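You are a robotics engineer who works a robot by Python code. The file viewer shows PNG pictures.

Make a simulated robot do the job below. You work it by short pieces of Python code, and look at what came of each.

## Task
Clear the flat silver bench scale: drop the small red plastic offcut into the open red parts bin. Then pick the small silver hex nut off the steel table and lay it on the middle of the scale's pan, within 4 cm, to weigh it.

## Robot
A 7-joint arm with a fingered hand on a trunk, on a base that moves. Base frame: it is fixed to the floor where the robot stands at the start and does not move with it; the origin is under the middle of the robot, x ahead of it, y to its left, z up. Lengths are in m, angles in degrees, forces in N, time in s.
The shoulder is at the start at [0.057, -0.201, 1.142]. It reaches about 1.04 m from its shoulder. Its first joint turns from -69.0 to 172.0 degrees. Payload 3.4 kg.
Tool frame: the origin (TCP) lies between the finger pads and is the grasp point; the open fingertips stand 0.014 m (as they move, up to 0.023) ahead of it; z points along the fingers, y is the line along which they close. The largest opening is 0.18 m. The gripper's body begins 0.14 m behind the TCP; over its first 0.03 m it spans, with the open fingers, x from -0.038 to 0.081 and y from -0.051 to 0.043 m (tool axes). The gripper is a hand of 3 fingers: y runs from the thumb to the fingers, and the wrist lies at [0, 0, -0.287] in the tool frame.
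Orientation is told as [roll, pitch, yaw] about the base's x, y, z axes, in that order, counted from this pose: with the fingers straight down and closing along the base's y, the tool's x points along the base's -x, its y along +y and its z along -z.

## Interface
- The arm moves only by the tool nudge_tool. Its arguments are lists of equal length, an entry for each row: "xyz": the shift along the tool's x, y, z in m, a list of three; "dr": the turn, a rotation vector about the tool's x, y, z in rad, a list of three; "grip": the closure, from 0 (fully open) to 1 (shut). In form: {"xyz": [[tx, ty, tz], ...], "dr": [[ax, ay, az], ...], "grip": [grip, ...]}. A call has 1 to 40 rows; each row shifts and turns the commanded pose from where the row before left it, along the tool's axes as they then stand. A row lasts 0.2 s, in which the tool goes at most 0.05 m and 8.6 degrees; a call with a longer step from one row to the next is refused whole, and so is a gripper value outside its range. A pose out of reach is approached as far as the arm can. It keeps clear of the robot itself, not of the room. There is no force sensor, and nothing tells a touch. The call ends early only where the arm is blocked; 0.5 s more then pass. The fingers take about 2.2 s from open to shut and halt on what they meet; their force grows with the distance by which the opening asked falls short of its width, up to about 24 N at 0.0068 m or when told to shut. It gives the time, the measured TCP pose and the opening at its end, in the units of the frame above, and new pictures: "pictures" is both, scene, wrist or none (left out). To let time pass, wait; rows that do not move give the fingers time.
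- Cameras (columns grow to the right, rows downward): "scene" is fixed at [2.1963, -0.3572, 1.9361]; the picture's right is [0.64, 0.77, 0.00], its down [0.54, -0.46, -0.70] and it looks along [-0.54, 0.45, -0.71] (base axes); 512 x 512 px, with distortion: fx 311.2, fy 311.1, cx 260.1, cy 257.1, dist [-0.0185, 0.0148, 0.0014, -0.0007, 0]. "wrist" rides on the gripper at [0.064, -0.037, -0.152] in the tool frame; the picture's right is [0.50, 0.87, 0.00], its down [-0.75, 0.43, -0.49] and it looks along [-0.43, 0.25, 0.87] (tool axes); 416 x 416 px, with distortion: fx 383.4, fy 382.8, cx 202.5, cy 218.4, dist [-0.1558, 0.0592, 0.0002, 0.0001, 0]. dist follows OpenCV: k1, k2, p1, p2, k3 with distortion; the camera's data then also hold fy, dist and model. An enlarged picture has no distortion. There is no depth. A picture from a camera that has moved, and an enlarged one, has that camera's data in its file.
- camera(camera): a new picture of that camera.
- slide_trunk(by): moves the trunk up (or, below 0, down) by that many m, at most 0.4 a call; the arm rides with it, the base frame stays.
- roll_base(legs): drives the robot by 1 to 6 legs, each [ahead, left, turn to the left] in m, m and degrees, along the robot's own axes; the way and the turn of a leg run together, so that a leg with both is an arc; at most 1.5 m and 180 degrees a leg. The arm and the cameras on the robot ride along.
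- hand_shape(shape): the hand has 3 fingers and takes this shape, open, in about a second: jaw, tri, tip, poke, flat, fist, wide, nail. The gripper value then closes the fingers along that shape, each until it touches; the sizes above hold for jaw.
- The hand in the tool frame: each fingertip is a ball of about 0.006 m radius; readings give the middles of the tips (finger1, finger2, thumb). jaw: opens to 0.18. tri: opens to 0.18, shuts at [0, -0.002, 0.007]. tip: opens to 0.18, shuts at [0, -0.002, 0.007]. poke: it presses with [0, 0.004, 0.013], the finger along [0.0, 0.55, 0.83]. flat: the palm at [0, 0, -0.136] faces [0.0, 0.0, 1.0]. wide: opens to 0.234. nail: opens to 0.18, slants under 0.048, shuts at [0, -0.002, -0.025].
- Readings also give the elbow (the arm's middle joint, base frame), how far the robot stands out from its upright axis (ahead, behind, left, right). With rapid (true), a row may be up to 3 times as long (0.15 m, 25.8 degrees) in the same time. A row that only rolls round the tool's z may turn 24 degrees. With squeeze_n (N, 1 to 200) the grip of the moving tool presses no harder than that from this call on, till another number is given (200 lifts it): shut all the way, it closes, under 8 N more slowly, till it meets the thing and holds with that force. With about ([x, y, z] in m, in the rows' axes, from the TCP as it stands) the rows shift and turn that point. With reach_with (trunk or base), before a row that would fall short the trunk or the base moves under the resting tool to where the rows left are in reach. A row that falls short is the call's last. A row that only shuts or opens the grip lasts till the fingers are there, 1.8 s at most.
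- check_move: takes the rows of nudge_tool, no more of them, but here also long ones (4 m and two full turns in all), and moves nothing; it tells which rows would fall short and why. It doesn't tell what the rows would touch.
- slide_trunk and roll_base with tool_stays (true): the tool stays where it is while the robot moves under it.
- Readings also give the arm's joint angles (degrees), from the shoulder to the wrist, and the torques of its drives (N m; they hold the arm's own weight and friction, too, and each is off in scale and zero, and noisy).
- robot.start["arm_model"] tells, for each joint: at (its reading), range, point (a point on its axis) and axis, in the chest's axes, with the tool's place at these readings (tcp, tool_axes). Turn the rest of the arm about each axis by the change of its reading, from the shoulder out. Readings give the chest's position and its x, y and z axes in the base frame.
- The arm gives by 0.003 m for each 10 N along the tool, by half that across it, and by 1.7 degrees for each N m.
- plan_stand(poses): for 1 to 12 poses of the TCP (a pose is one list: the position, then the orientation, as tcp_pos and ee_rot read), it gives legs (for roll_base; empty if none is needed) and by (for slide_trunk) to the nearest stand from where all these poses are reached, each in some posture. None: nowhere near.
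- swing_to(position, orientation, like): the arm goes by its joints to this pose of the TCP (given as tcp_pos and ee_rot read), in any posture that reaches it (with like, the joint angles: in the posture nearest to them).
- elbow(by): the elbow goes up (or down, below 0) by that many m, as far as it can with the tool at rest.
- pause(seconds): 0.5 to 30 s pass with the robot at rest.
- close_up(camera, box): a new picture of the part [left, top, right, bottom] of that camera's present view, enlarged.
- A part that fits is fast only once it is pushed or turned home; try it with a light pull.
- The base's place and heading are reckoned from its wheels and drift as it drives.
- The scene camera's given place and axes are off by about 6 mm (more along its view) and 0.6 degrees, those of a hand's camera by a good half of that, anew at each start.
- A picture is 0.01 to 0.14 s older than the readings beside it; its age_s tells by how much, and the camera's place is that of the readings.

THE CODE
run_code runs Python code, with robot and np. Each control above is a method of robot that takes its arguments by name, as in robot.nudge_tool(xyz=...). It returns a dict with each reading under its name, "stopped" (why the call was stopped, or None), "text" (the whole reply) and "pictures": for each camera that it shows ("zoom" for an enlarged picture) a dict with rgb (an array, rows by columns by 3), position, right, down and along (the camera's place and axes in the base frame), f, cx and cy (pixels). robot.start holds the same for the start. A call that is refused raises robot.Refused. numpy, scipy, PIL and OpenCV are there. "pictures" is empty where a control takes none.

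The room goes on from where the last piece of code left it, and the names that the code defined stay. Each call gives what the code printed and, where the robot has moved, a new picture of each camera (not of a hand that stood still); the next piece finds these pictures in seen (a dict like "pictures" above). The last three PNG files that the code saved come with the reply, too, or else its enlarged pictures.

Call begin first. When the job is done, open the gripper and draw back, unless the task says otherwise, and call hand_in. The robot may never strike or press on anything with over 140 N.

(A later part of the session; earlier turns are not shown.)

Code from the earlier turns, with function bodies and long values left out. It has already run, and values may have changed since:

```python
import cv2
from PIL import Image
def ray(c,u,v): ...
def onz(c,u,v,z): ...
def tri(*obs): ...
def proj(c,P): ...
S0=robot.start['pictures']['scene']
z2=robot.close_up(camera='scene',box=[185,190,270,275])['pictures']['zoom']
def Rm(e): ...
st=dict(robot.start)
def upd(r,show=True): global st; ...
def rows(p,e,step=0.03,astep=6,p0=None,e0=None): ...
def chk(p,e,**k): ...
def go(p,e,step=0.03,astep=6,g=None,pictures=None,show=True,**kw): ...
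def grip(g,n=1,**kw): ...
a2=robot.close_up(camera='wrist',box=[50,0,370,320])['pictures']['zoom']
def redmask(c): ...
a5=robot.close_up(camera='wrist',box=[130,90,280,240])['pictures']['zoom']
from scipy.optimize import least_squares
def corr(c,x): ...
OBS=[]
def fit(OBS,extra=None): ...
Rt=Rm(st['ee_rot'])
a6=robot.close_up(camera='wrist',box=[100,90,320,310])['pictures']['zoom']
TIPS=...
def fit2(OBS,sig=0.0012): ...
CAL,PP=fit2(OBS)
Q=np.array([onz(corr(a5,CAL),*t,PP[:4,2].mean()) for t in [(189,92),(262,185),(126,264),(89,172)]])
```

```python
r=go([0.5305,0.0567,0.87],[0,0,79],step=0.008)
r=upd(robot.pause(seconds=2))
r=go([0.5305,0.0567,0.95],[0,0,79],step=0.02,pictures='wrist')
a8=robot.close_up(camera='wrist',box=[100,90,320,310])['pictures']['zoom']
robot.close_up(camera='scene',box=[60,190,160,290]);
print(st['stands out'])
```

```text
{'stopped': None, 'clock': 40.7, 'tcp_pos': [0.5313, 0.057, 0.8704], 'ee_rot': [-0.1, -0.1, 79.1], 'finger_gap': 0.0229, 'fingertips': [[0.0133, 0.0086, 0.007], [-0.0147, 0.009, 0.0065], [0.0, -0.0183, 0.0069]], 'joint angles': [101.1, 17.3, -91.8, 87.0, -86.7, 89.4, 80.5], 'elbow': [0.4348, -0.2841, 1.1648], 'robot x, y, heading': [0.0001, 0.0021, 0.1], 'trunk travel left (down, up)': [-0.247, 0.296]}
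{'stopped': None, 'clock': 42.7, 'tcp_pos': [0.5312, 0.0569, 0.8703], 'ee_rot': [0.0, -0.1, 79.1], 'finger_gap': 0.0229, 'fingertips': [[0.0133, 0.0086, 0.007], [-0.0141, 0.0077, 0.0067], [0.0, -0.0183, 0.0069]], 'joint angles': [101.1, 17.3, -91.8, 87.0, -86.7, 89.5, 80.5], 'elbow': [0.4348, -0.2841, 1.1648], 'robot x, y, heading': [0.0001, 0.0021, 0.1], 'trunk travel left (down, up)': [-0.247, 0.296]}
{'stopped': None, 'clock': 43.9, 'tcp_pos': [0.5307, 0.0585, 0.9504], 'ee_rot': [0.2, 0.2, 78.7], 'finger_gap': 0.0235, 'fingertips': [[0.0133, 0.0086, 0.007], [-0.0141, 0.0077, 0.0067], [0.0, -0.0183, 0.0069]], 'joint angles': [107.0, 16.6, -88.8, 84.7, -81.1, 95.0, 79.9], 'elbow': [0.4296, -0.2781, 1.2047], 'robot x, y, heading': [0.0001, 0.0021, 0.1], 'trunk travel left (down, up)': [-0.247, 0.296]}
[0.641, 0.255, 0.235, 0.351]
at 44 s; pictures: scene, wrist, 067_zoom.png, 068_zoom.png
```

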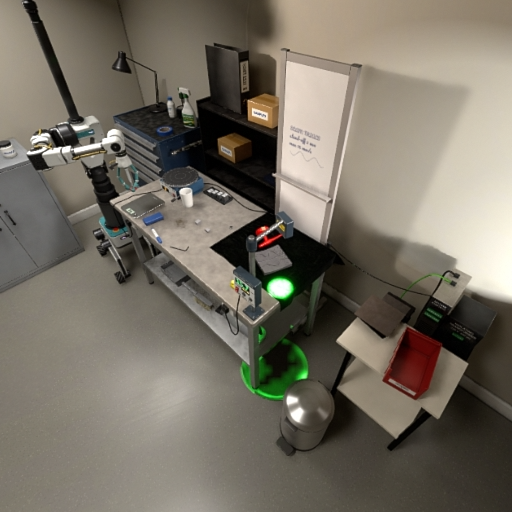

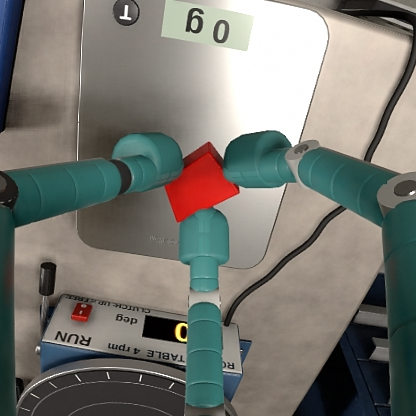

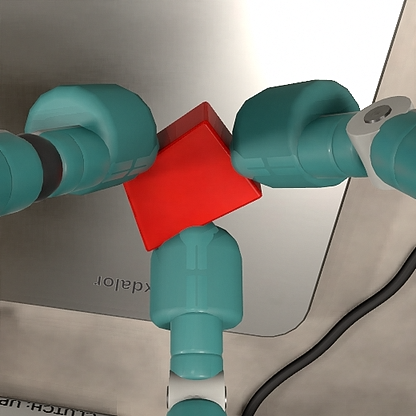

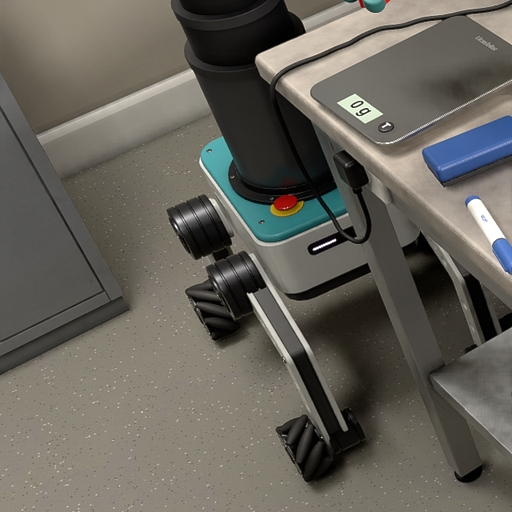

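```python
print('wheel FR',onz(S0,120,277.3,0.05),'RR',onz(S0,101.5,250,0.05))
for z in (1.6,1.7,1.8,1.9): print(z,onz(S0,37,0,z))
for u,v in [(0,511),(128,511),(256,511),(384,511),(511,511),(511,430),(0,380)]: print((u,v),onz(S0,u,v,0))
for z in (0.3,0.35,0.4): print('trash lid',z,[onz(S0,u,v,z) for u,v in [(309,404),(284,404),(334,404),(309,380),(309,430)]])
print('trash foot',[onz(S0,u,v,0) for u,v in [(281,425),(303,450),(325,437),(277,445),(290,456)]])
print('bin',[onz(S0,u,v,0.6) for u,v in [(382.5,380.5),(416.5,399.5)]],[onz(S0,u,v,0.72) for u,v in [(406.7,326.7),(441.5,343.5)]])
print(robot.plan_stand(poses=[[2.19,0.57,0.75,0,0,170],[2.19,0.57,0.95,0,0,170]])['text'])
robot.close_up(camera='scene',box=[220,250,400,470]);
```

```text
wheel FR [ 0.2212 -0.1658  0.05  ] RR [-0.1894 -0.164   0.05  ]
1.6 [-1.6003  0.381   1.6   ]
1.7 [-0.4707  0.1614  1.7   ]
1.8 [ 0.6589 -0.0583  1.8   ]
1.9 [ 1.7885 -0.2779  1.9   ]
(0, 511) [ 1.2427 -1.1957  0.    ]
(128, 511) [ 1.6447 -0.7295  0.    ]
(256, 511) [ 2.0451 -0.2553  0.    ]
(384, 511) [2.4446 0.2208 0.    ]
(511, 511) [2.8344 0.6946 0.    ]
(511, 430) [2.6987 1.078  0.    ]
(0, 380) [ 0.51   -1.0817 -0.    ]
trash lid 0.3 [array([1.9161, 0.2009, 0.3   ]), array([1.8347, 0.1044, 0.3   ]), array([1.9976, 0.2975, 0.3   ]), array([1.8307, 0.2901, 0.3   ]), array([1.9992, 0.1142, 0.3   ])]
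trash lid 0.35 [array([1.9247, 0.1839, 0.35  ]), array([1.8458, 0.0903, 0.35  ]), array([2.0037, 0.2775, 0.35  ]), array([1.8419, 0.2703, 0.35  ]), array([2.0052, 0.0998, 0.35  ])]
trash lid 0.4 [array([1.9332, 0.1668, 0.4   ]), array([1.8568, 0.0762, 0.4   ]), array([2.0097, 0.2575, 0.4   ]), array([1.8531, 0.2505, 0.4   ]), array([2.0112, 0.0854, 0.4   ])]
trash foot [array([1.8418, 0.0971, 0.    ]), array([2.0107, 0.1039, 0.    ]), array([2.0453, 0.2432, 0.    ]), array([1.9019, 0.0118, 0.    ]), array([1.9855, 0.0303, 0.    ])]
bin [array([2.1057, 0.4144, 0.6   ]), array([2.2445, 0.4548, 0.6   ])] [array([2.0403, 0.6384, 0.72  ]), array([2.1841, 0.6792, 0.72  ])]
legs: None
by: None
at 44 s; pictures: scene, wrist, 071_zoom.png
```

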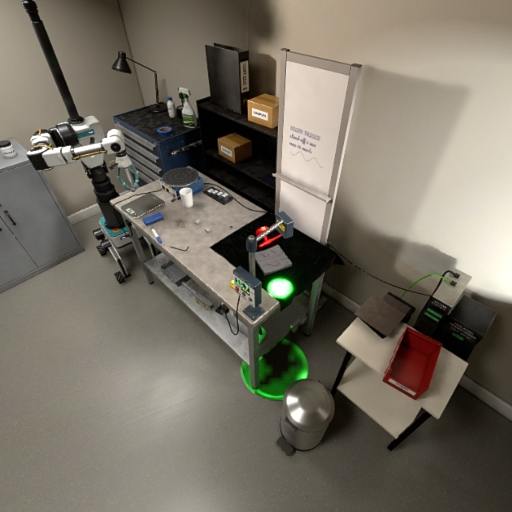

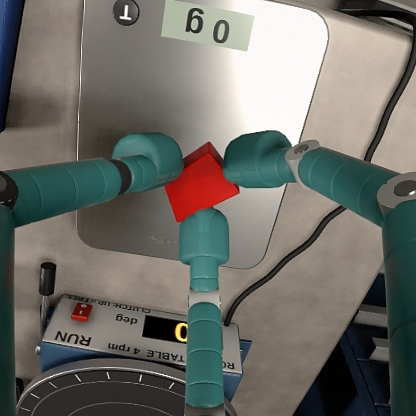

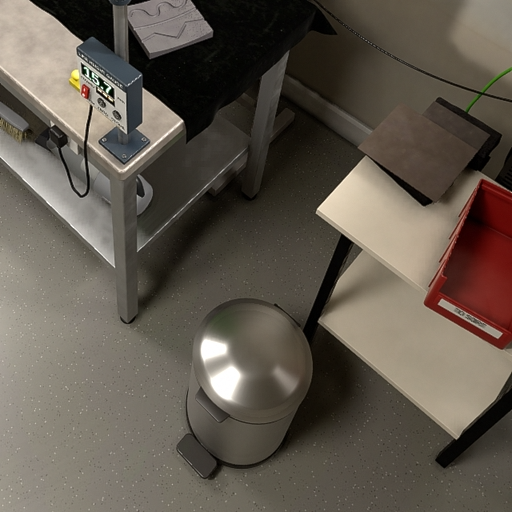

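```python
r=go([0.52,0.03,1.02],[0,0,50],step=0.02,astep=4)
r=upd(robot.roll_base(legs=[[0.02,-0.38,0],[0.4,-0.17,0]]))
print(r['text'])
```

```text
{'stopped': None, 'clock': 45.9, 'tcp_pos': [0.5191, 0.0292, 1.0203], 'ee_rot': [0.2, -0.2, 50.3], 'finger_gap': 0.0227, 'fingertips': [[0.0143, 0.0079, 0.007], [-0.0141, 0.0077, 0.0067], [0.0, -0.0183, 0.0069]], 'joint angles': [113.0, 20.4, -86.7, 86.6, -75.8, 99.2, 107.5], 'elbow': [0.414, -0.3065, 1.2414], 'robot x, y, heading': [0.0001, 0.0021, 0.1], 'trunk travel left (down, up)': [-0.247, 0.296]}
{'stopped': None, 'clock': 51.4, 'tcp_pos': [0.9377, -0.5246, 1.019], 'ee_rot': [0.2, -0.1, 49.9], 'finger_gap': 0.0229, 'fingertips': [[0.0145, 0.0073, 0.0068], [-0.0142, 0.0066, 0.0067], [0.0, -0.0183, 0.0069]], 'joint angles': [113.1, 20.1, -86.8, 86.3, -75.7, 99.4, 108.0], 'elbow': [0.833, -0.8547, 1.2418], 'robot x, y, heading': [0.4188, -0.5532, 0.1], 'trunk travel left (down, up)': [-0.248, 0.294]}
clock: 51.4
tcp_pos: [0.9377, -0.5246, 1.019]
ee_rot: [0.2, -0.1, 49.9]
finger_gap: 0.0229
shape: jaw
fingertips: [[0.0145, 0.0073, 0.0068], [-0.0142, 0.0066, 0.0067], [0.0, -0.0183, 0.0069]]
joint angles: [113.1, 20.1, -86.8, 86.3, -75.7, 99.4, 108.0]
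joint torques: [22.47, -0.01, 6.01, -3.05, 0.64, 0.04, -0.16]
elbow: [0.833, -0.8547, 1.2418]
trunk travel left (down, up): [-0.248, 0.294]
robot x, y, heading: [0.4188, -0.5532, 0.1]
stands out: [0.63, 0.29, 0.264, 0.379]
chest position: [0.4605, -0.5585, 1.1417]
chest axes: [[0.9915, 0.0014, -0.1301], [-0.0007, 1.0, 0.0048], [0.1301, -0.0047, 0.9915]]
at 51 s; pictures: scene, wrist
```

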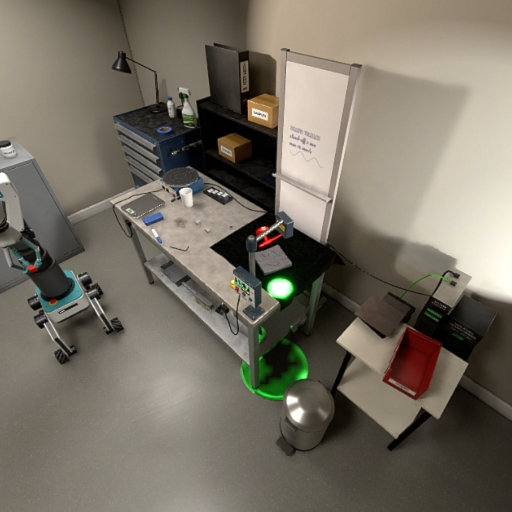

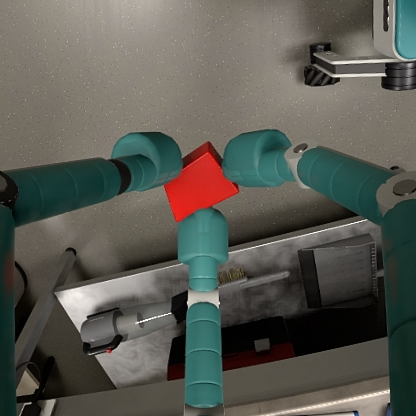

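```python
p=np.array(st['tcp_pos'])
tgt=p+[0.1,-0.08,0.05]
chk(tgt,[0,-35,-5],step=0.02,astep=4)
r=go(tgt,[0,-35,-5],step=0.02,astep=4,pictures='wrist')
W=r['pictures']['wrist']
im=cv2.resize(W['rgb'],None,fx=2,fy=2,interpolation=cv2.INTER_CUBIC).copy()
def mark(im,c,pts,s=2,col=(255,255,0)):
    for P in pts:
        if (np.array(P)-c['position'])@c['along']<=0.05: continue
        q=proj(c,P)*s
        if abs(q).max()<3000:
            cv2.circle(im,(int(q[0]),int(q[1])),3,col,-1);cv2.putText(im,'%.1f,%.1f'%(P[0],P[1]),(int(q[0])+3,int(q[1])),0,0.4,col)
mark(im,W,[(x,y,0) for x in (1.5,2,2.5,3) for y in (-1,-0.5,0,0.5)])
Image.fromarray(im).save('ov.png')
```

```text
every row is in reach
fingertips at the last pose, as now bent (base frame): [[1.03, -0.596, 1.056], [1.053, -0.598, 1.072], [1.039, -0.622, 1.064]]
{'stopped': None, 'clock': 55.4, 'tcp_pos': [1.0384, -0.6026, 1.0705], 'ee_rot': [0.1, -35.1, -5.1], 'finger_gap': 0.0233, 'fingertips': [[0.0145, 0.0073, 0.0068], [-0.0142, 0.0074, 0.0065], [0.0, -0.0183, 0.0069]], 'joint angles': [122.5, 32.1, -89.7, 103.2, -100.6, 89.8, 165.4], 'elbow': [0.7893, -0.932, 1.2818], 'robot x, y, heading': [0.4188, -0.5529, 0.1], 'trunk travel left (down, up)': [-0.248, 0.294]}
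at 55 s; pictures: scene, wrist, ov.png
```

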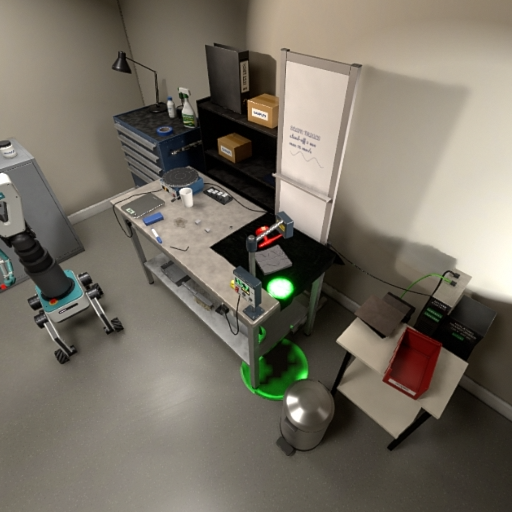

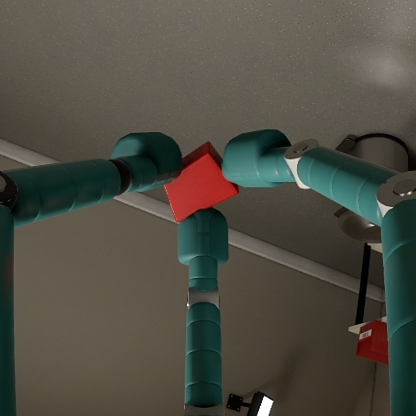

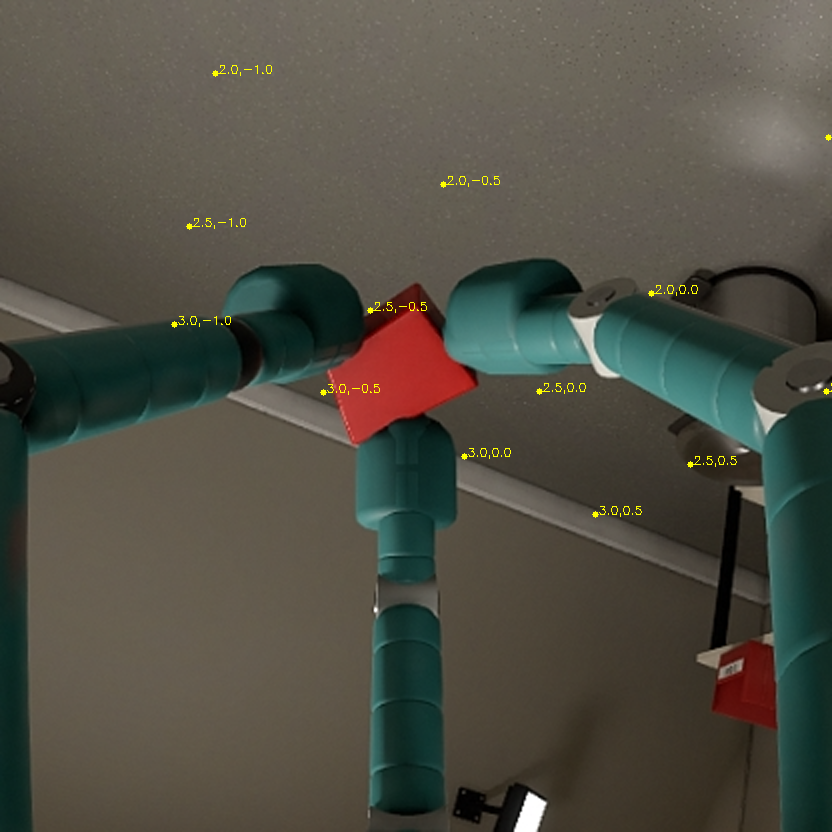

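```python
o,d=ray(W,262,405);print('lamp',[o+d*(x-o[0])/d[0] for x in (2.7,2.8,2.9)]);o,d=ray(W,236,402);print('lampbase',o+d*(3.02-o[0])/d[0])
print('wall',[onz(W,u,v,0) for u,v in [(0,138),(245,232),(380,287)]])
r=go(p,[0,0,50],step=0.02,astep=4)
r=upd(robot.roll_base(legs=[[1.2,-0.15,0],[0.2,0,0],[0,0,115]]))
```

```text
lamp [array([2.7   , 0.3165, 0.9982]), array([2.8   , 0.3688, 0.9894]), array([2.9   , 0.4211, 0.9806])]
lampbase [3.02   0.3212 0.9987]
wall [array([ 3.1795, -1.6019,  0.    ]), array([2.9791, 0.0827, 0.    ]), array([2.8966, 1.1278, 0.    ])]
{'stopped': None, 'clock': 59.3, 'tcp_pos': [0.9367, -0.5257, 1.0184], 'ee_rot': [0.0, -0.2, 50.1], 'finger_gap': 0.0225, 'fingertips': [[0.0145, 0.0073, 0.0068], [-0.0142, 0.0074, 0.0065], [0.0, -0.0183, 0.0069]], 'joint angles': [113.5, 20.6, -86.4, 86.9, -75.6, 99.7, 108.0], 'elbow': [0.8315, -0.858, 1.2413], 'robot x, y, heading': [0.4188, -0.5529, 0.1], 'trunk travel left (down, up)': [-0.244, 0.298]}
{'stopped': None, 'clock': 71.4, 'tcp_pos': [1.5744, -0.2351, 1.0184], 'ee_rot': [0.1, -0.2, 167.8], 'finger_gap': 0.0242, 'fingertips': [[0.0145, 0.0073, 0.0068], [-0.0137, 0.0074, 0.0065], [0.0, -0.0183, 0.0069]], 'joint angles': [113.5, 20.8, -86.4, 87.1, -75.6, 99.6, 108.0], 'elbow': [1.918, -0.1706, 1.238], 'robot x, y, heading': [1.8404, -0.6818, 117.9], 'trunk travel left (down, up)': [-0.244, 0.298]}
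at 71 s; pictures: scene, wrist
```

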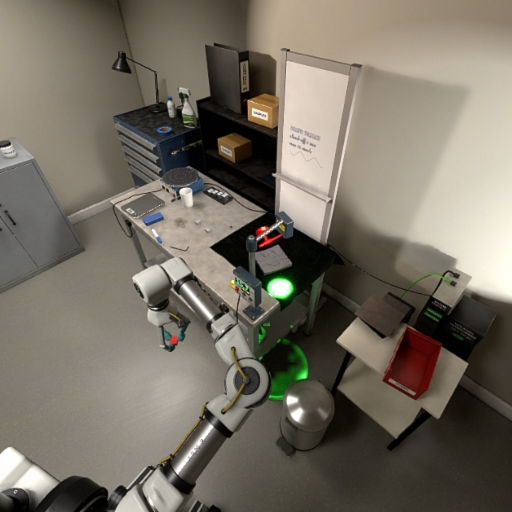

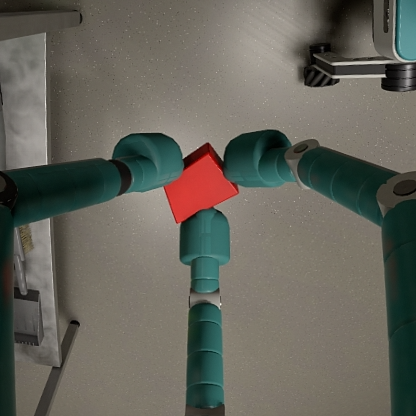

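```python
print(proj(S0,st['tcp_pos']),onz(S0,174,340.5,1.013))
def drive(*wps):
    x,y,h=st['robot x, y, heading'];L=[]
    for (X,Y,H) in wps:
        c,s=np.cos(np.radians(h)),np.sin(np.radians(h));dx,dy=X-x,Y-y
        if np.hypot(dx,dy)>0.005: L.append([float(c*dx+s*dy),float(-s*dx+c*dy),0])
        if H is not None and abs(H-h)>0.5: L.append([0,0,float(H-h)]);h=H
        x,y=X,Y
    print(L)
    return upd(robot.roll_base(legs=L))
r=drive((2.47,-0.62,None),(2.47,-0.2,None))
print(proj(S0,st['tcp_pos']))
```

```text
[168.7124 331.6562] [ 1.6117 -0.2371  1.013 ]
[[-0.239991895118976, -0.5853369032251449, 0], [0.37118156463725116, -0.1965305219894409, 0]]
{'stopped': None, 'clock': 78.0, 'tcp_pos': [2.208, 0.2393, 1.0182], 'ee_rot': [0.5, -0.3, 167.7], 'finger_gap': 0.0242, 'fingertips': [[0.0129, 0.0069, 0.0073], [-0.0141, 0.0081, 0.0057], [0.0, -0.0183, 0.0069]], 'joint angles': [113.4, 20.6, -86.4, 86.9, -75.6, 99.6, 108.1], 'elbow': [2.548, 0.3011, 1.2392], 'robot x, y, heading': [2.4661, -0.2091, 117.9], 'trunk travel left (down, up)': [-0.244, 0.298]}
[416.9101 385.0863]
at 78 s; pictures: scene, wrist
```

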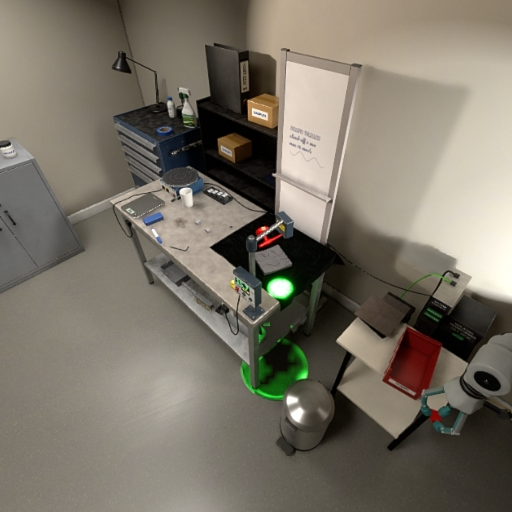

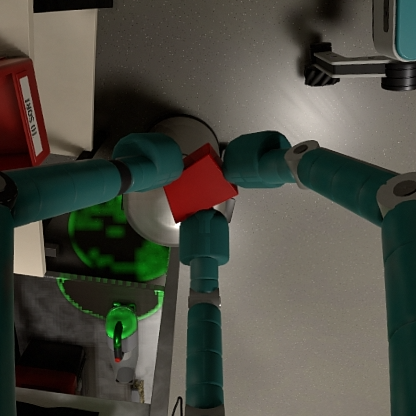

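```python
print('true tcp',onz(S0,435,416,1.013),st['tcp_pos'])
Wb1=corr(seen['wrist'],CAL)
b1=corr(robot.close_up(camera='wrist',box=[0,0,200,200])['pictures']['zoom'],CAL)
s1=robot.close_up(camera='scene',box=[370,310,490,430])['pictures']['zoom']
print('wall',)
```

```text
true tcp [2.2867 0.2028 1.013 ] [2.208, 0.2393, 1.0182]
wall
at 78 s; pictures: 084_zoom.png, 085_zoom.png
```

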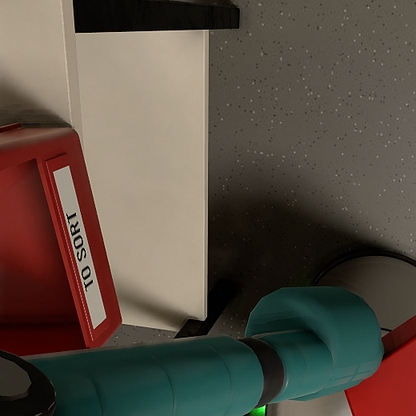

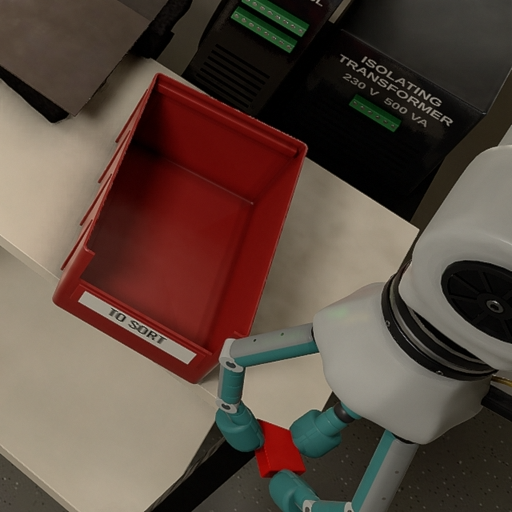

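```python
print('trash foot',[onz(Wb1,u,v,0) for u,v in [(150,131),(178,114),(205,120),(222,143)]])
print('wheel',onz(Wb1,305,84,0.05))
print('cart leg',onz(b1,239,15,0.0))
for z in (0.58,0.6,0.62,0.65): print(z,'label',onz(b1,53,172,z),onz(b1,92,330,z),onz(s1,194,354,z),onz(s1,84,292,z))
r=drive((2.43,0.03,None))
Wb2=corr(robot.camera(camera='wrist')['pictures']['wrist'],CAL)
```

```text
trash foot [array([1.8809, 0.3125, 0.    ]), array([1.9593, 0.2432, 0.    ]), array([1.9662, 0.1582, 0.    ]), array([1.9112, 0.0839, 0.    ])]
wheel [ 2.1709 -0.0775  0.05  ]
cart leg [2.2159 0.506  0.    ]
0.58 label [2.1015 0.5013 0.58  ] [1.9798 0.4618 0.58  ] [2.2279 0.4877 0.58  ] [2.1196 0.4577 0.58  ]
0.6 label [2.1075 0.4931 0.6   ] [1.9899 0.455  0.6   ] [2.2275 0.4753 0.6   ] [2.1207 0.4457 0.6   ]
0.62 label [2.1135 0.4849 0.62  ] [2.0001 0.4481 0.62  ] [2.227  0.4628 0.62  ] [2.1219 0.4337 0.62  ]
0.65 label [2.1225 0.4726 0.65  ] [2.0153 0.4378 0.65  ] [2.2263 0.4441 0.65  ] [2.1236 0.4156 0.65  ]
[[0.22820062844901318, -0.07997807934350151, 0]]
{'stopped': None, 'clock': 80.6, 'tcp_pos': [2.165, 0.4742, 1.0192], 'ee_rot': [0.1, -0.2, 167.9], 'finger_gap': 0.0242, 'fingertips': [[0.0129, 0.0069, 0.0073], [-0.0141, 0.0081, 0.0057], [0.0, -0.0183, 0.0069]], 'joint angles': [113.5, 20.3, -86.4, 86.8, -75.6, 99.7, 108.1], 'elbow': [2.5039, 0.5396, 1.2412], 'robot x, y, heading': [2.429, 0.0279, 117.9], 'trunk travel left (down, up)': [-0.244, 0.298]}
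at 81 s; pictures: scene, wrist
```

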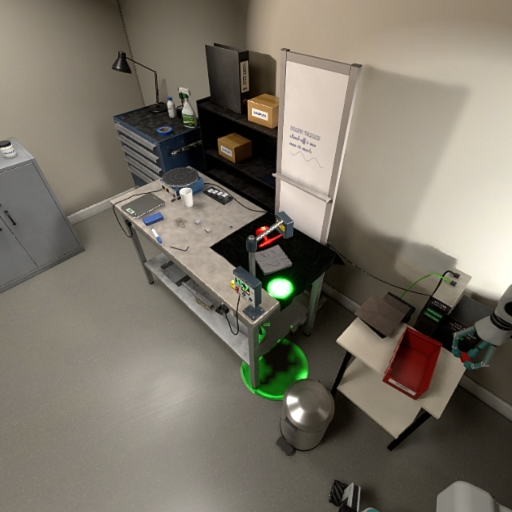

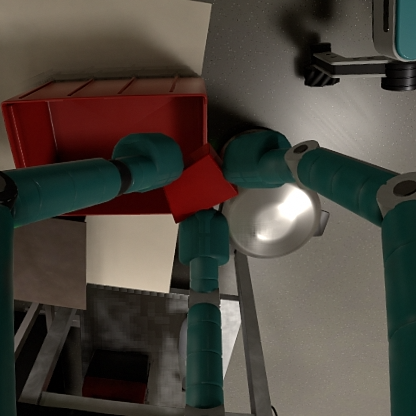

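```python
b2=corr(robot.close_up(camera='wrist',box=[0,40,240,280])['pictures']['zoom'],CAL)
chk([2.06,0.58,1.02],[0,0,168]);chk([2.04,0.56,0.76],[0,0,168])
r=go([2.08,0.58,1.02],[0,0,168],step=0.02,pictures='wrist')
Wb3=corr(r['pictures']['wrist'],CAL)
b3=corr(robot.close_up(camera='wrist',box=[60,0,360,300])['pictures']['zoom'],CAL)
```

```text
every row is in reach
fingertips at the last pose, as now bent (base frame): [[2.072, 0.571, 1.012], [2.044, 0.576, 1.012], [2.065, 0.599, 1.012]]
every row is in reach
fingertips at the last pose, as now bent (base frame): [[2.052, 0.552, 0.752], [2.025, 0.556, 0.752], [2.045, 0.579, 0.752]]
{'stopped': None, 'clock': 82.6, 'tcp_pos': [2.0813, 0.5805, 1.0177], 'ee_rot': [0.2, -0.2, 167.9], 'finger_gap': 0.0242, 'fingertips': [[0.0129, 0.0069, 0.0073], [-0.0141, 0.0081, 0.0057], [0.0, -0.0183, 0.0069]], 'joint angles': [112.4, 8.0, -89.2, 53.5, -79.7, 100.8, 86.5], 'elbow': [2.4316, 0.5174, 1.2344], 'robot x, y, heading': [2.4293, 0.0281, 117.9], 'trunk travel left (down, up)': [-0.244, 0.298]}
at 83 s; pictures: scene, wrist, 089_zoom.png, 093_zoom.png
```

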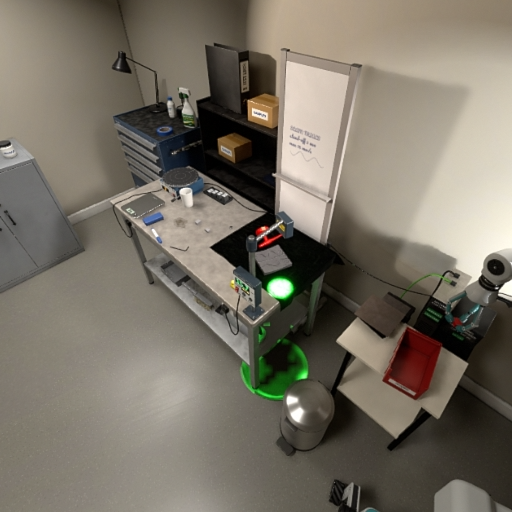

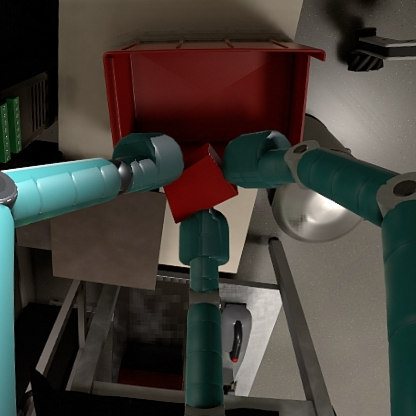

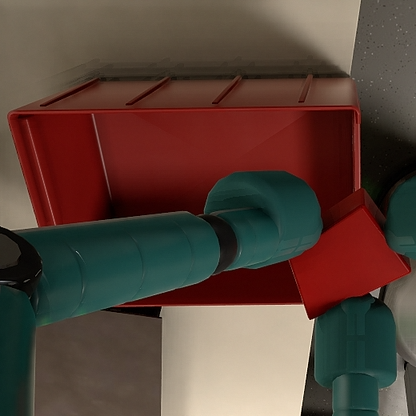

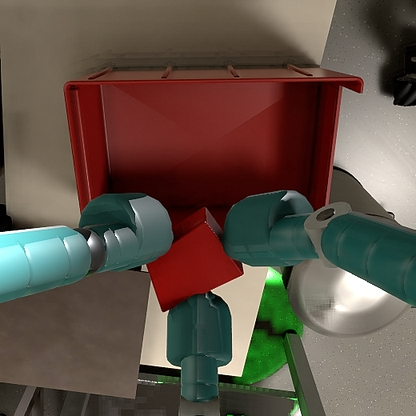

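```python
t1=tri((b2,9,113),(b3,65,85));print('rear right top',t1)
t2=tri((b2,358,108),(b3,362,80));print('front right top',t2)
print('rear right floor',tri((b2,93,114),(b3,100,85)),tri((b2,111,203),(b3,108,172)))
print('rib bottoms',tri((b2,239,77),(b3,229,65)),tri((b2,311,74),(b3,289,65)),tri((b2,168,78),(b3,169,66)))
zt=t1[0][2]
print('front left top',onz(b2,300,304,zt),onz(b2,120,305,zt))
print('scene',[onz(s1,u,v,zt) for u,v in [(158,74),(307,146),(248,338),(85,247)]])
```

```text
rear right top (array([2.0767, 0.6882, 0.747 ]), [0.0005, 0.0005])
front right top (array([2.1507, 0.4687, 0.7452]), [0.0007, 0.0007])
rear right floor (array([2.0655, 0.6715, 0.6497]), [0.0072, 0.0072]) (array([1.9836, 0.6499, 0.6342]), [0.0037, 0.0037])
rib bottoms (array([2.1229, 0.5622, 0.633 ]), [0.0016, 0.0016]) (array([2.1414, 0.5062, 0.6269]), [0.0006, 0.0006]) (array([2.1041, 0.6176, 0.6326]), [0.0016, 0.0016])
front left top [1.9959 0.4654 0.747 ] [1.9516 0.5989 0.747 ]
scene [array([2.0459, 0.6159, 0.747 ]), array([2.1869, 0.6555, 0.747 ]), array([2.2476, 0.4335, 0.747 ]), array([2.1049, 0.3953, 0.747 ])]
at 83 s; pictures: none, as the robot has not moved
```

```python
r=go([2.041,0.566,0.79],[0,0,168],step=0.02,pictures='wrist')
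Wc=corr(r['pictures']['wrist'],CAL)
print(proj(Wc,[2.041,0.566,0.635]))
robot.close_up(camera='scene',box=[360,260,500,400]);
```

```text
{'stopped': None, 'clock': 85.4, 'tcp_pos': [2.0418, 0.568, 0.7917], 'ee_rot': [-0.2, 0.0, 167.9], 'finger_gap': 0.0242, 'fingertips': [[0.0129, 0.0069, 0.0073], [-0.0141, 0.0081, 0.0057], [0.0, -0.0183, 0.0069]], 'joint angles': [95.5, 3.0, -95.9, 51.4, -88.3, 84.0, 88.4], 'elbow': [2.3932, 0.5109, 1.1194], 'robot x, y, heading': [2.4295, 0.0282, 117.9], 'trunk travel left (down, up)': [-0.244, 0.298]}
[205.6872 108.721 ]
at 85 s; pictures: scene, wrist, 096_zoom.png
```

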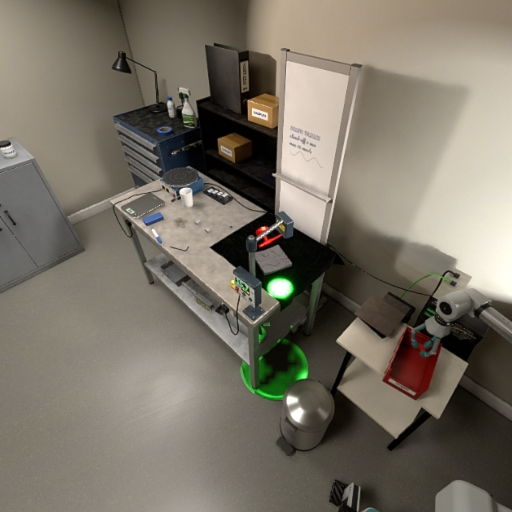

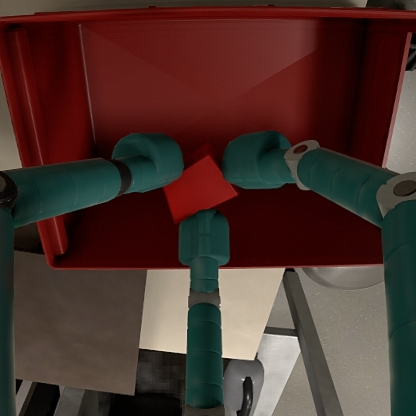

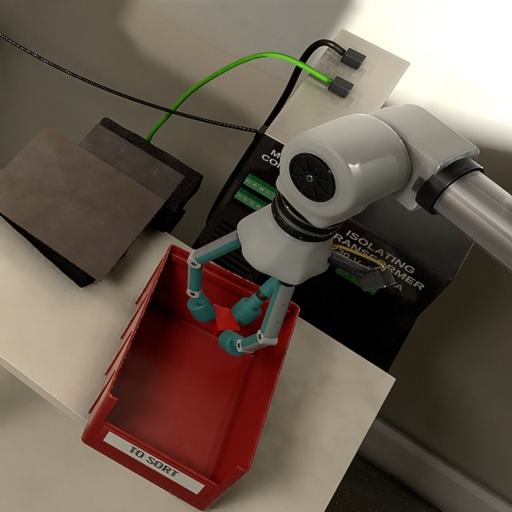

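```python
a=onz(Wc,205,12,0.746);b=onz(Wc,205,266,0.746);print(a,b,(a+b)/2,np.linalg.norm(a-b))
m=(a+b)/2
assert np.linalg.norm(m[:2]-np.array(st['tcp_pos'][:2]))<0.012
r=go([m[0],m[1],0.72],[0,0,168],step=0.015)
r=grip(0.76)
r=upd(robot.pause(seconds=1))
r=go([m[0],m[1],0.85],[0,0,168],step=0.025,pictures='wrist')
robot.close_up(camera='scene',box=[365,310,465,410]);
```

```text
[2.1095 0.5885 0.746 ] [1.9719 0.5439 0.746 ] [2.0407 0.5662 0.746 ] 0.1447104806121631
{'stopped': None, 'clock': 86.8, 'tcp_pos': [2.0413, 0.5658, 0.7201], 'ee_rot': [0.0, 0.2, 168.3], 'finger_gap': 0.0242, 'fingertips': [[0.0129, 0.0069, 0.0073], [-0.0141, 0.0081, 0.0057], [0.0, -0.0183, 0.0069]], 'joint angles': [89.9, 1.7, -97.9, 48.4, -90.6, 79.0, 86.8], 'elbow': [2.3904, 0.5049, 1.0797], 'robot x, y, heading': [2.4367, 0.0267, 118.1], 'trunk travel left (down, up)': [-0.244, 0.298]}
{'stopped': None, 'clock': 88.3, 'tcp_pos': [2.0416, 0.5657, 0.7198], 'ee_rot': [0.0, 0.2, 168.3], 'finger_gap': 0.0423, 'fingertips': [[0.0241, 0.0145, 0.0071], [-0.024, 0.0145, 0.0073], [-0.0007, -0.0276, 0.0078]], 'joint angles': [89.9, 1.8, -97.9, 48.5, -90.6, 78.9, 86.8], 'elbow': [2.3904, 0.5049, 1.0797], 'robot x, y, heading': [2.4367, 0.0267, 118.1], 'trunk travel left (down, up)': [-0.244, 0.298]}
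{'stopped': None, 'clock': 89.3, 'tcp_pos': [2.0416, 0.5657, 0.7198], 'ee_rot': [0.0, 0.2, 168.3], 'finger_gap': 0.042, 'fingertips': [[0.0241, 0.0142, 0.0074], [-0.024, 0.0145, 0.0073], [-0.0007, -0.0276, 0.0078]], 'joint angles': [89.9, 1.8, -97.9, 48.5, -90.6, 78.9, 86.8], 'elbow': [2.3904, 0.5049, 1.0797], 'robot x, y, heading': [2.4367, 0.0267, 118.1], 'trunk travel left (down, up)': [-0.244, 0.298]}
{'stopped': None, 'clock': 91.7, 'tcp_pos': [2.0416, 0.5656, 0.8496], 'ee_rot': [-0.1, 0.1, 167.8], 'finger_gap': 0.042, 'fingertips': [[0.0241, 0.0142, 0.0074], [-0.024, 0.0145, 0.0073], [-0.0007, -0.0276, 0.0078]], 'joint angles': [99.7, 3.5, -93.7, 52.5, -86.4, 88.5, 88.9], 'elbow': [2.3973, 0.5157, 1.1507], 'robot x, y, heading': [2.4367, 0.0267, 118.1], 'trunk travel left (down, up)': [-0.244, 0.298]}
at 92 s; pictures: scene, wrist, 102_zoom.png
```

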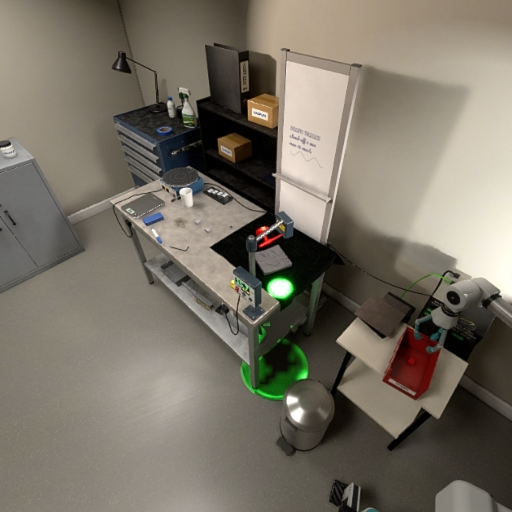

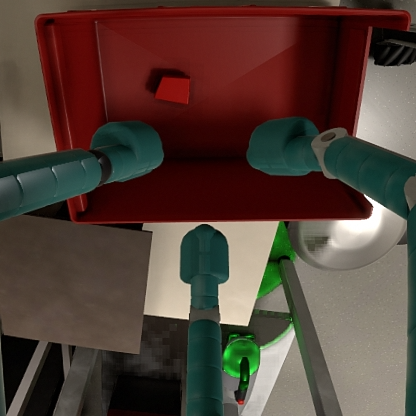

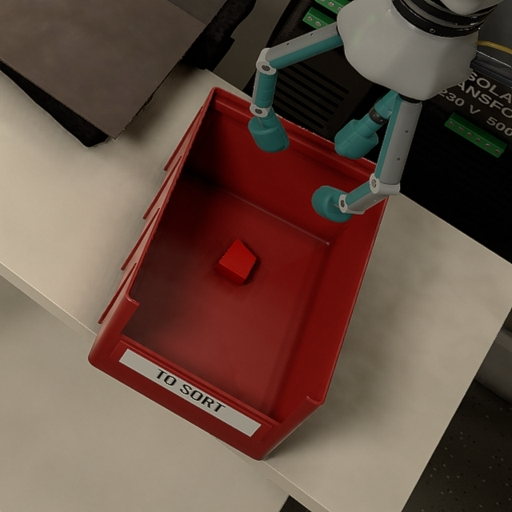

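```python
def rob(a,l,z):
    x,y,h=st['robot x, y, heading'];c,s=np.cos(np.radians(h)),np.sin(np.radians(h));return [x+c*a-s*l,y+s*a+c*l,z]
r=go([2.0416,0.5656,1.02],[0,0,168],step=0.03)
r=go(rob(0.52,0.03,1.02),[0,0,168],step=0.03)
r=drive((2.47,-0.2,None),(2.47,-0.62,None),(1.6,-0.70,None))
print(proj(S0,st['tcp_pos']))
```

```text
{'stopped': None, 'clock': 93.5, 'tcp_pos': [2.0404, 0.5668, 1.0208], 'ee_rot': [0.0, 0.1, 167.9], 'finger_gap': 0.042, 'fingertips': [[0.0241, 0.0142, 0.0074], [-0.024, 0.0145, 0.0073], [-0.0007, -0.0276, 0.0078]], 'joint angles': [112.4, 0.5, -88.6, 44.3, -80.8, 101.6, 84.9], 'elbow': [2.3825, 0.4917, 1.2349], 'robot x, y, heading': [2.4367, 0.0266, 118.1], 'trunk travel left (down, up)': [-0.244, 0.298]}
{'stopped': None, 'clock': 95.2, 'tcp_pos': [2.1663, 0.4707, 1.0201], 'ee_rot': [0.2, -0.2, 168.4], 'finger_gap': 0.042, 'fingertips': [[0.0241, 0.0142, 0.0074], [-0.024, 0.0145, 0.0073], [-0.0007, -0.0276, 0.0078]], 'joint angles': [114.1, 20.6, -85.9, 87.5, -75.1, 100.0, 108.3], 'elbow': [2.5097, 0.5421, 1.2345], 'robot x, y, heading': [2.4367, 0.0266, 118.1], 'trunk travel left (down, up)': [-0.244, 0.298]}
[[-0.21557464348420993, 0.0773564676459299, 0], [-0.37049328372742046, 0.1978249901121522, 0], [0.3392101873794734, 0.8051313239329239, 0]]
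{'stopped': None, 'clock': 104.2, 'tcp_pos': [1.3143, -0.2554, 1.0199], 'ee_rot': [0.3, -0.3, 168.2], 'finger_gap': 0.042, 'fingertips': [[0.0241, 0.0142, 0.0074], [-0.024, 0.0145, 0.0073], [-0.0007, -0.0276, 0.0078]], 'joint angles': [114.1, 20.8, -85.9, 87.6, -75.1, 100.1, 108.3], 'elbow': [1.6545, -0.1872, 1.2386], 'robot x, y, heading': [1.5741, -0.6996, 117.9], 'trunk travel left (down, up)': [-0.24, 0.302]}
[130.4413 288.0354]
at 104 s; pictures: scene, wrist
```

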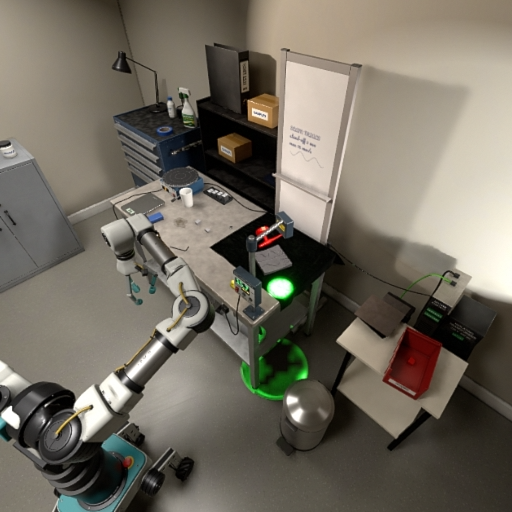

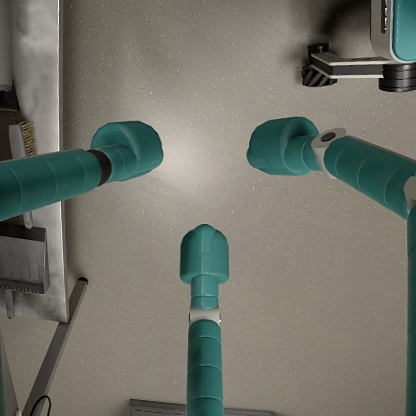

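```python
print(onz(S0,141,293,1.013),st['tcp_pos'])
r=drive((0.86,-0.66,98))
print(proj(S0,st['tcp_pos']))
Wd=corr(robot.camera(camera='wrist')['pictures']['wrist'],CAL)
s2=robot.close_up(camera='scene',box=[30,170,270,410])['pictures']['zoom']
```

```text
[ 1.3559 -0.2342  1.013 ] [1.3143, -0.2554, 1.0199]
[[0.3691457993149879, 0.6125670158016172, 0], [0, 0, -19.900000000000006]]
{'stopped': None, 'clock': 109.8, 'tcp_pos': [0.7687, -0.1336, 1.0203], 'ee_rot': [0.2, -0.3, 147.4], 'finger_gap': 0.042, 'fingertips': [[0.0241, 0.0142, 0.0074], [-0.024, 0.0145, 0.0073], [-0.0007, -0.0276, 0.0078]], 'joint angles': [114.1, 20.8, -85.9, 87.6, -75.1, 100.1, 108.3], 'elbow': [1.1102, -0.1919, 1.2352], 'robot x, y, heading': [0.8584, -0.6405, 96.9], 'trunk travel left (down, up)': [-0.24, 0.302]}
[107.7303 208.9495]
at 110 s; pictures: scene, wrist, 110_zoom.png
```

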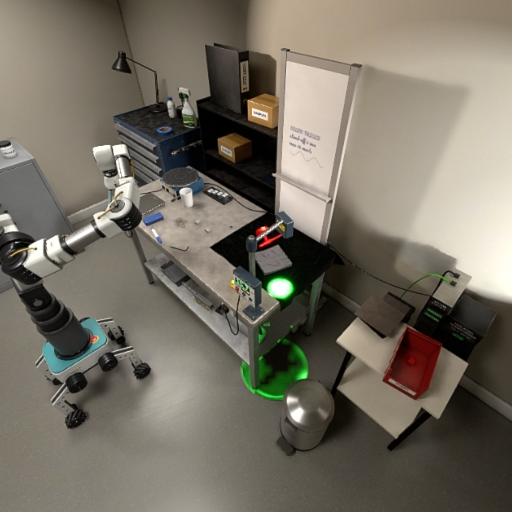

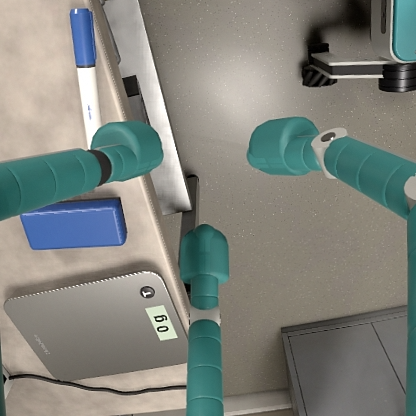

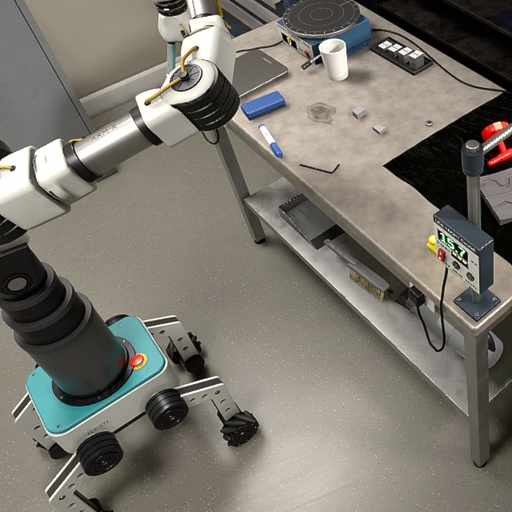

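```python
print('T now',onz(Wd,147.5,293,0.8225),'T start',PP[4])
print('table edge',onz(Wd,100,0,0.8),onz(Wd,185,335,0.8))
print('shelf edge',onz(Wd,130,0,0.25),onz(Wd,190,210,0.25),'leg foot',onz(Wd,194,177,0))
print('wheels (scene)',onz(s2,239,429,0.05),onz(s2,193,352,0.05))
# scale outline in the start frame
ca2=corr(a2,CAL)
def line(c,p,q,z):
    A=onz(c,*p,z)[:2];B=onz(c,*q,z)[:2];return A,(B-A)/np.linalg.norm(B-A)
def isect(l1,l2):
    t=np.linalg.solve(np.array([l1[1],-l2[1]]).T,l2[0]-l1[0]);return l1[0]+t[0]*l1[1]
L=[line(ca2,(112,32),(372,142),0.8225),line(ca2,(388,178),(303,323),0.8225),line(ca2,(265,338),(48,269),0.8225),line(ca2,(30,238),(74,55),0.8225)]
SC=np.array([isect(L[i],L[(i+1)%4]) for i in range(4)]);print(SC,SC.mean(0),[np.linalg.norm(SC[i]-SC[i-1]) for i in range(4)])
print('nut',onz(z2,277,224,0.81))
```

```text
T now [ 0.5398 -0.0569  0.8225] T start [0.6005 0.0081 0.8228]
table edge [ 0.8527 -0.0471  0.8   ] [ 0.4419 -0.0938  0.8   ]
shelf edge [0.8647 0.0232 0.25  ] [ 0.3368 -0.0756  0.25  ] leg foot [ 0.3244 -0.0796  0.    ]
wheels (scene) [ 1.0621 -0.3726  0.05  ] [ 0.7273 -0.374   0.05  ]
[[ 0.4312  0.1787]
 [ 0.5955  0.2063]
 [ 0.6313 -0.0095]
 [ 0.465  -0.0334]] [0.5308 0.0855] [np.float64(0.21477610562900928), np.float64(0.16660906087223656), np.float64(0.21867991915332716), np.float64(0.16797309195115492)]
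nut [1.0581 0.3849 0.81  ]
at 110 s; pictures: none, as the robot has not moved
```

```python
r=upd(robot.roll_base(legs=[[0.245,0,0]]))
for yaw in (60,90,120,150):
    chk([0.99,0.33,0.80],[0,0,yaw],step=0.04)
r=go([0.99,0.27,0.98],[0,0,90],step=0.03,pictures='wrist')
N1=corr(r['pictures']['wrist'],CAL)
print(proj(N1,[0.99,0.33,0.81]))
```

```text
{'stopped': None, 'clock': 112.2, 'tcp_pos': [0.7412, 0.1145, 1.0193], 'ee_rot': [0.2, -0.2, 147.2], 'finger_gap': 0.042, 'fingertips': [[0.0241, 0.0142, 0.0074], [-0.024, 0.0145, 0.0073], [-0.0007, -0.0276, 0.0078]], 'joint angles': [114.1, 20.9, -85.9, 87.6, -75.1, 100.1, 108.2], 'elbow': [1.0851, 0.056, 1.2373], 'robot x, y, heading': [0.8236, -0.3972, 96.9], 'trunk travel left (down, up)': [-0.24, 0.302]}
every row is in reach
fingertips at the last pose, as now bent (base frame): [[0.966, 0.317, 0.793], [0.99, 0.359, 0.794], [1.014, 0.317, 0.793]]
every row is in reach
fingertips at the last pose, as now bent (base frame): [[0.977, 0.307, 0.793], [0.977, 0.355, 0.794], [1.019, 0.331, 0.793]]
every row is in reach
fingertips at the last pose, as now bent (base frame): [[0.99, 0.303, 0.793], [0.966, 0.345, 0.794], [1.015, 0.345, 0.793]]
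every row is in reach
fingertips at the last pose, as now bent (base frame): [[1.004, 0.307, 0.793], [0.963, 0.331, 0.794], [1.005, 0.355, 0.793]]
{'stopped': None, 'clock': 115.3, 'tcp_pos': [0.99, 0.2718, 0.9795], 'ee_rot': [-0.3, 0.0, 89.9], 'finger_gap': 0.042, 'fingertips': [[0.0241, 0.0142, 0.0074], [-0.024, 0.0145, 0.0073], [-0.0007, -0.0276, 0.0078]], 'joint angles': [110.2, 42.9, -91.7, 73.3, -83.5, 99.8, 127.6], 'elbow': [1.2239, 0.0107, 1.2091], 'robot x, y, heading': [0.8232, -0.3972, 96.9], 'trunk travel left (down, up)': [-0.248, 0.294]}
[170.3377 158.8976]
at 115 s; pictures: scene, wrist
```

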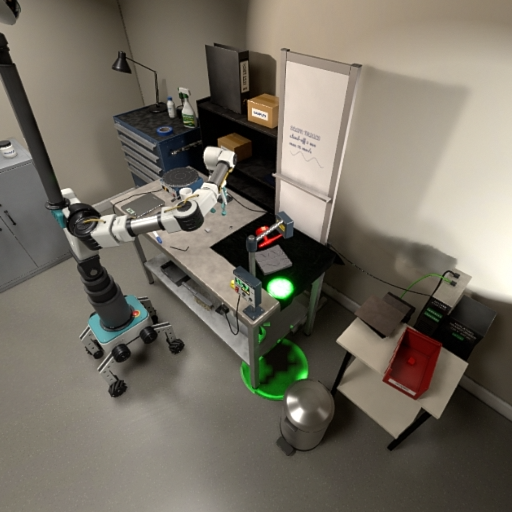

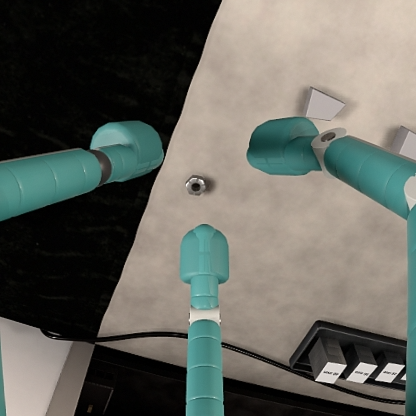

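```python
def zoomon(P,half=35):
    w=corr(robot.camera(camera='wrist')['pictures']['wrist'],CAL)
    u,v=proj(w,P);u=np.clip(u,half,416-half);v=np.clip(v,half,416-half)
    return robot.close_up(camera='wrist',box=[int(u-half),int(v-half),int(u+half),int(v+half)])['pictures']['zoom']
NP=onz(N1,196,186,0.81);print(NP)
n1=zoomon(NP)
r=go([NP[0]+0.0,NP[1]+0.02,0.90],[0,0,90],step=0.03)
n2=zoomon(NP)
r=go([NP[0]-0.0,NP[1]-0.04,0.87],[0,0,90],step=0.03)
n3=zoomon(NP)
```

```text
[0.9571 0.3417 0.81  ]
{'stopped': None, 'clock': 116.8, 'tcp_pos': [0.955, 0.3612, 0.9015], 'ee_rot': [-0.1, 0.3, 90.0], 'finger_gap': 0.042, 'fingertips': [[0.0241, 0.0142, 0.0074], [-0.024, 0.0145, 0.0073], [-0.0007, -0.0276, 0.0078]], 'joint angles': [102.6, 29.4, -93.1, 49.0, -86.2, 92.9, 116.4], 'elbow': [1.1382, 0.0549, 1.1725], 'robot x, y, heading': [0.8232, -0.3971, 96.9], 'trunk travel left (down, up)': [-0.248, 0.294]}
{'stopped': None, 'clock': 117.9, 'tcp_pos': [0.9589, 0.3007, 0.8686], 'ee_rot': [0.5, -0.3, 90.1], 'finger_gap': 0.042, 'fingertips': [[0.0241, 0.0142, 0.0074], [-0.024, 0.0145, 0.0073], [-0.0007, -0.0276, 0.0078]], 'joint angles': [102.0, 38.7, -95.5, 69.1, -85.7, 88.5, 127.0], 'elbow': [1.1971, 0.0295, 1.1627], 'robot x, y, heading': [0.8233, -0.3972, 96.9], 'trunk travel left (down, up)': [-0.248, 0.294]}
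at 118 s; pictures: scene, wrist, 120_zoom.png, 123_zoom.png, 126_zoom.png
```

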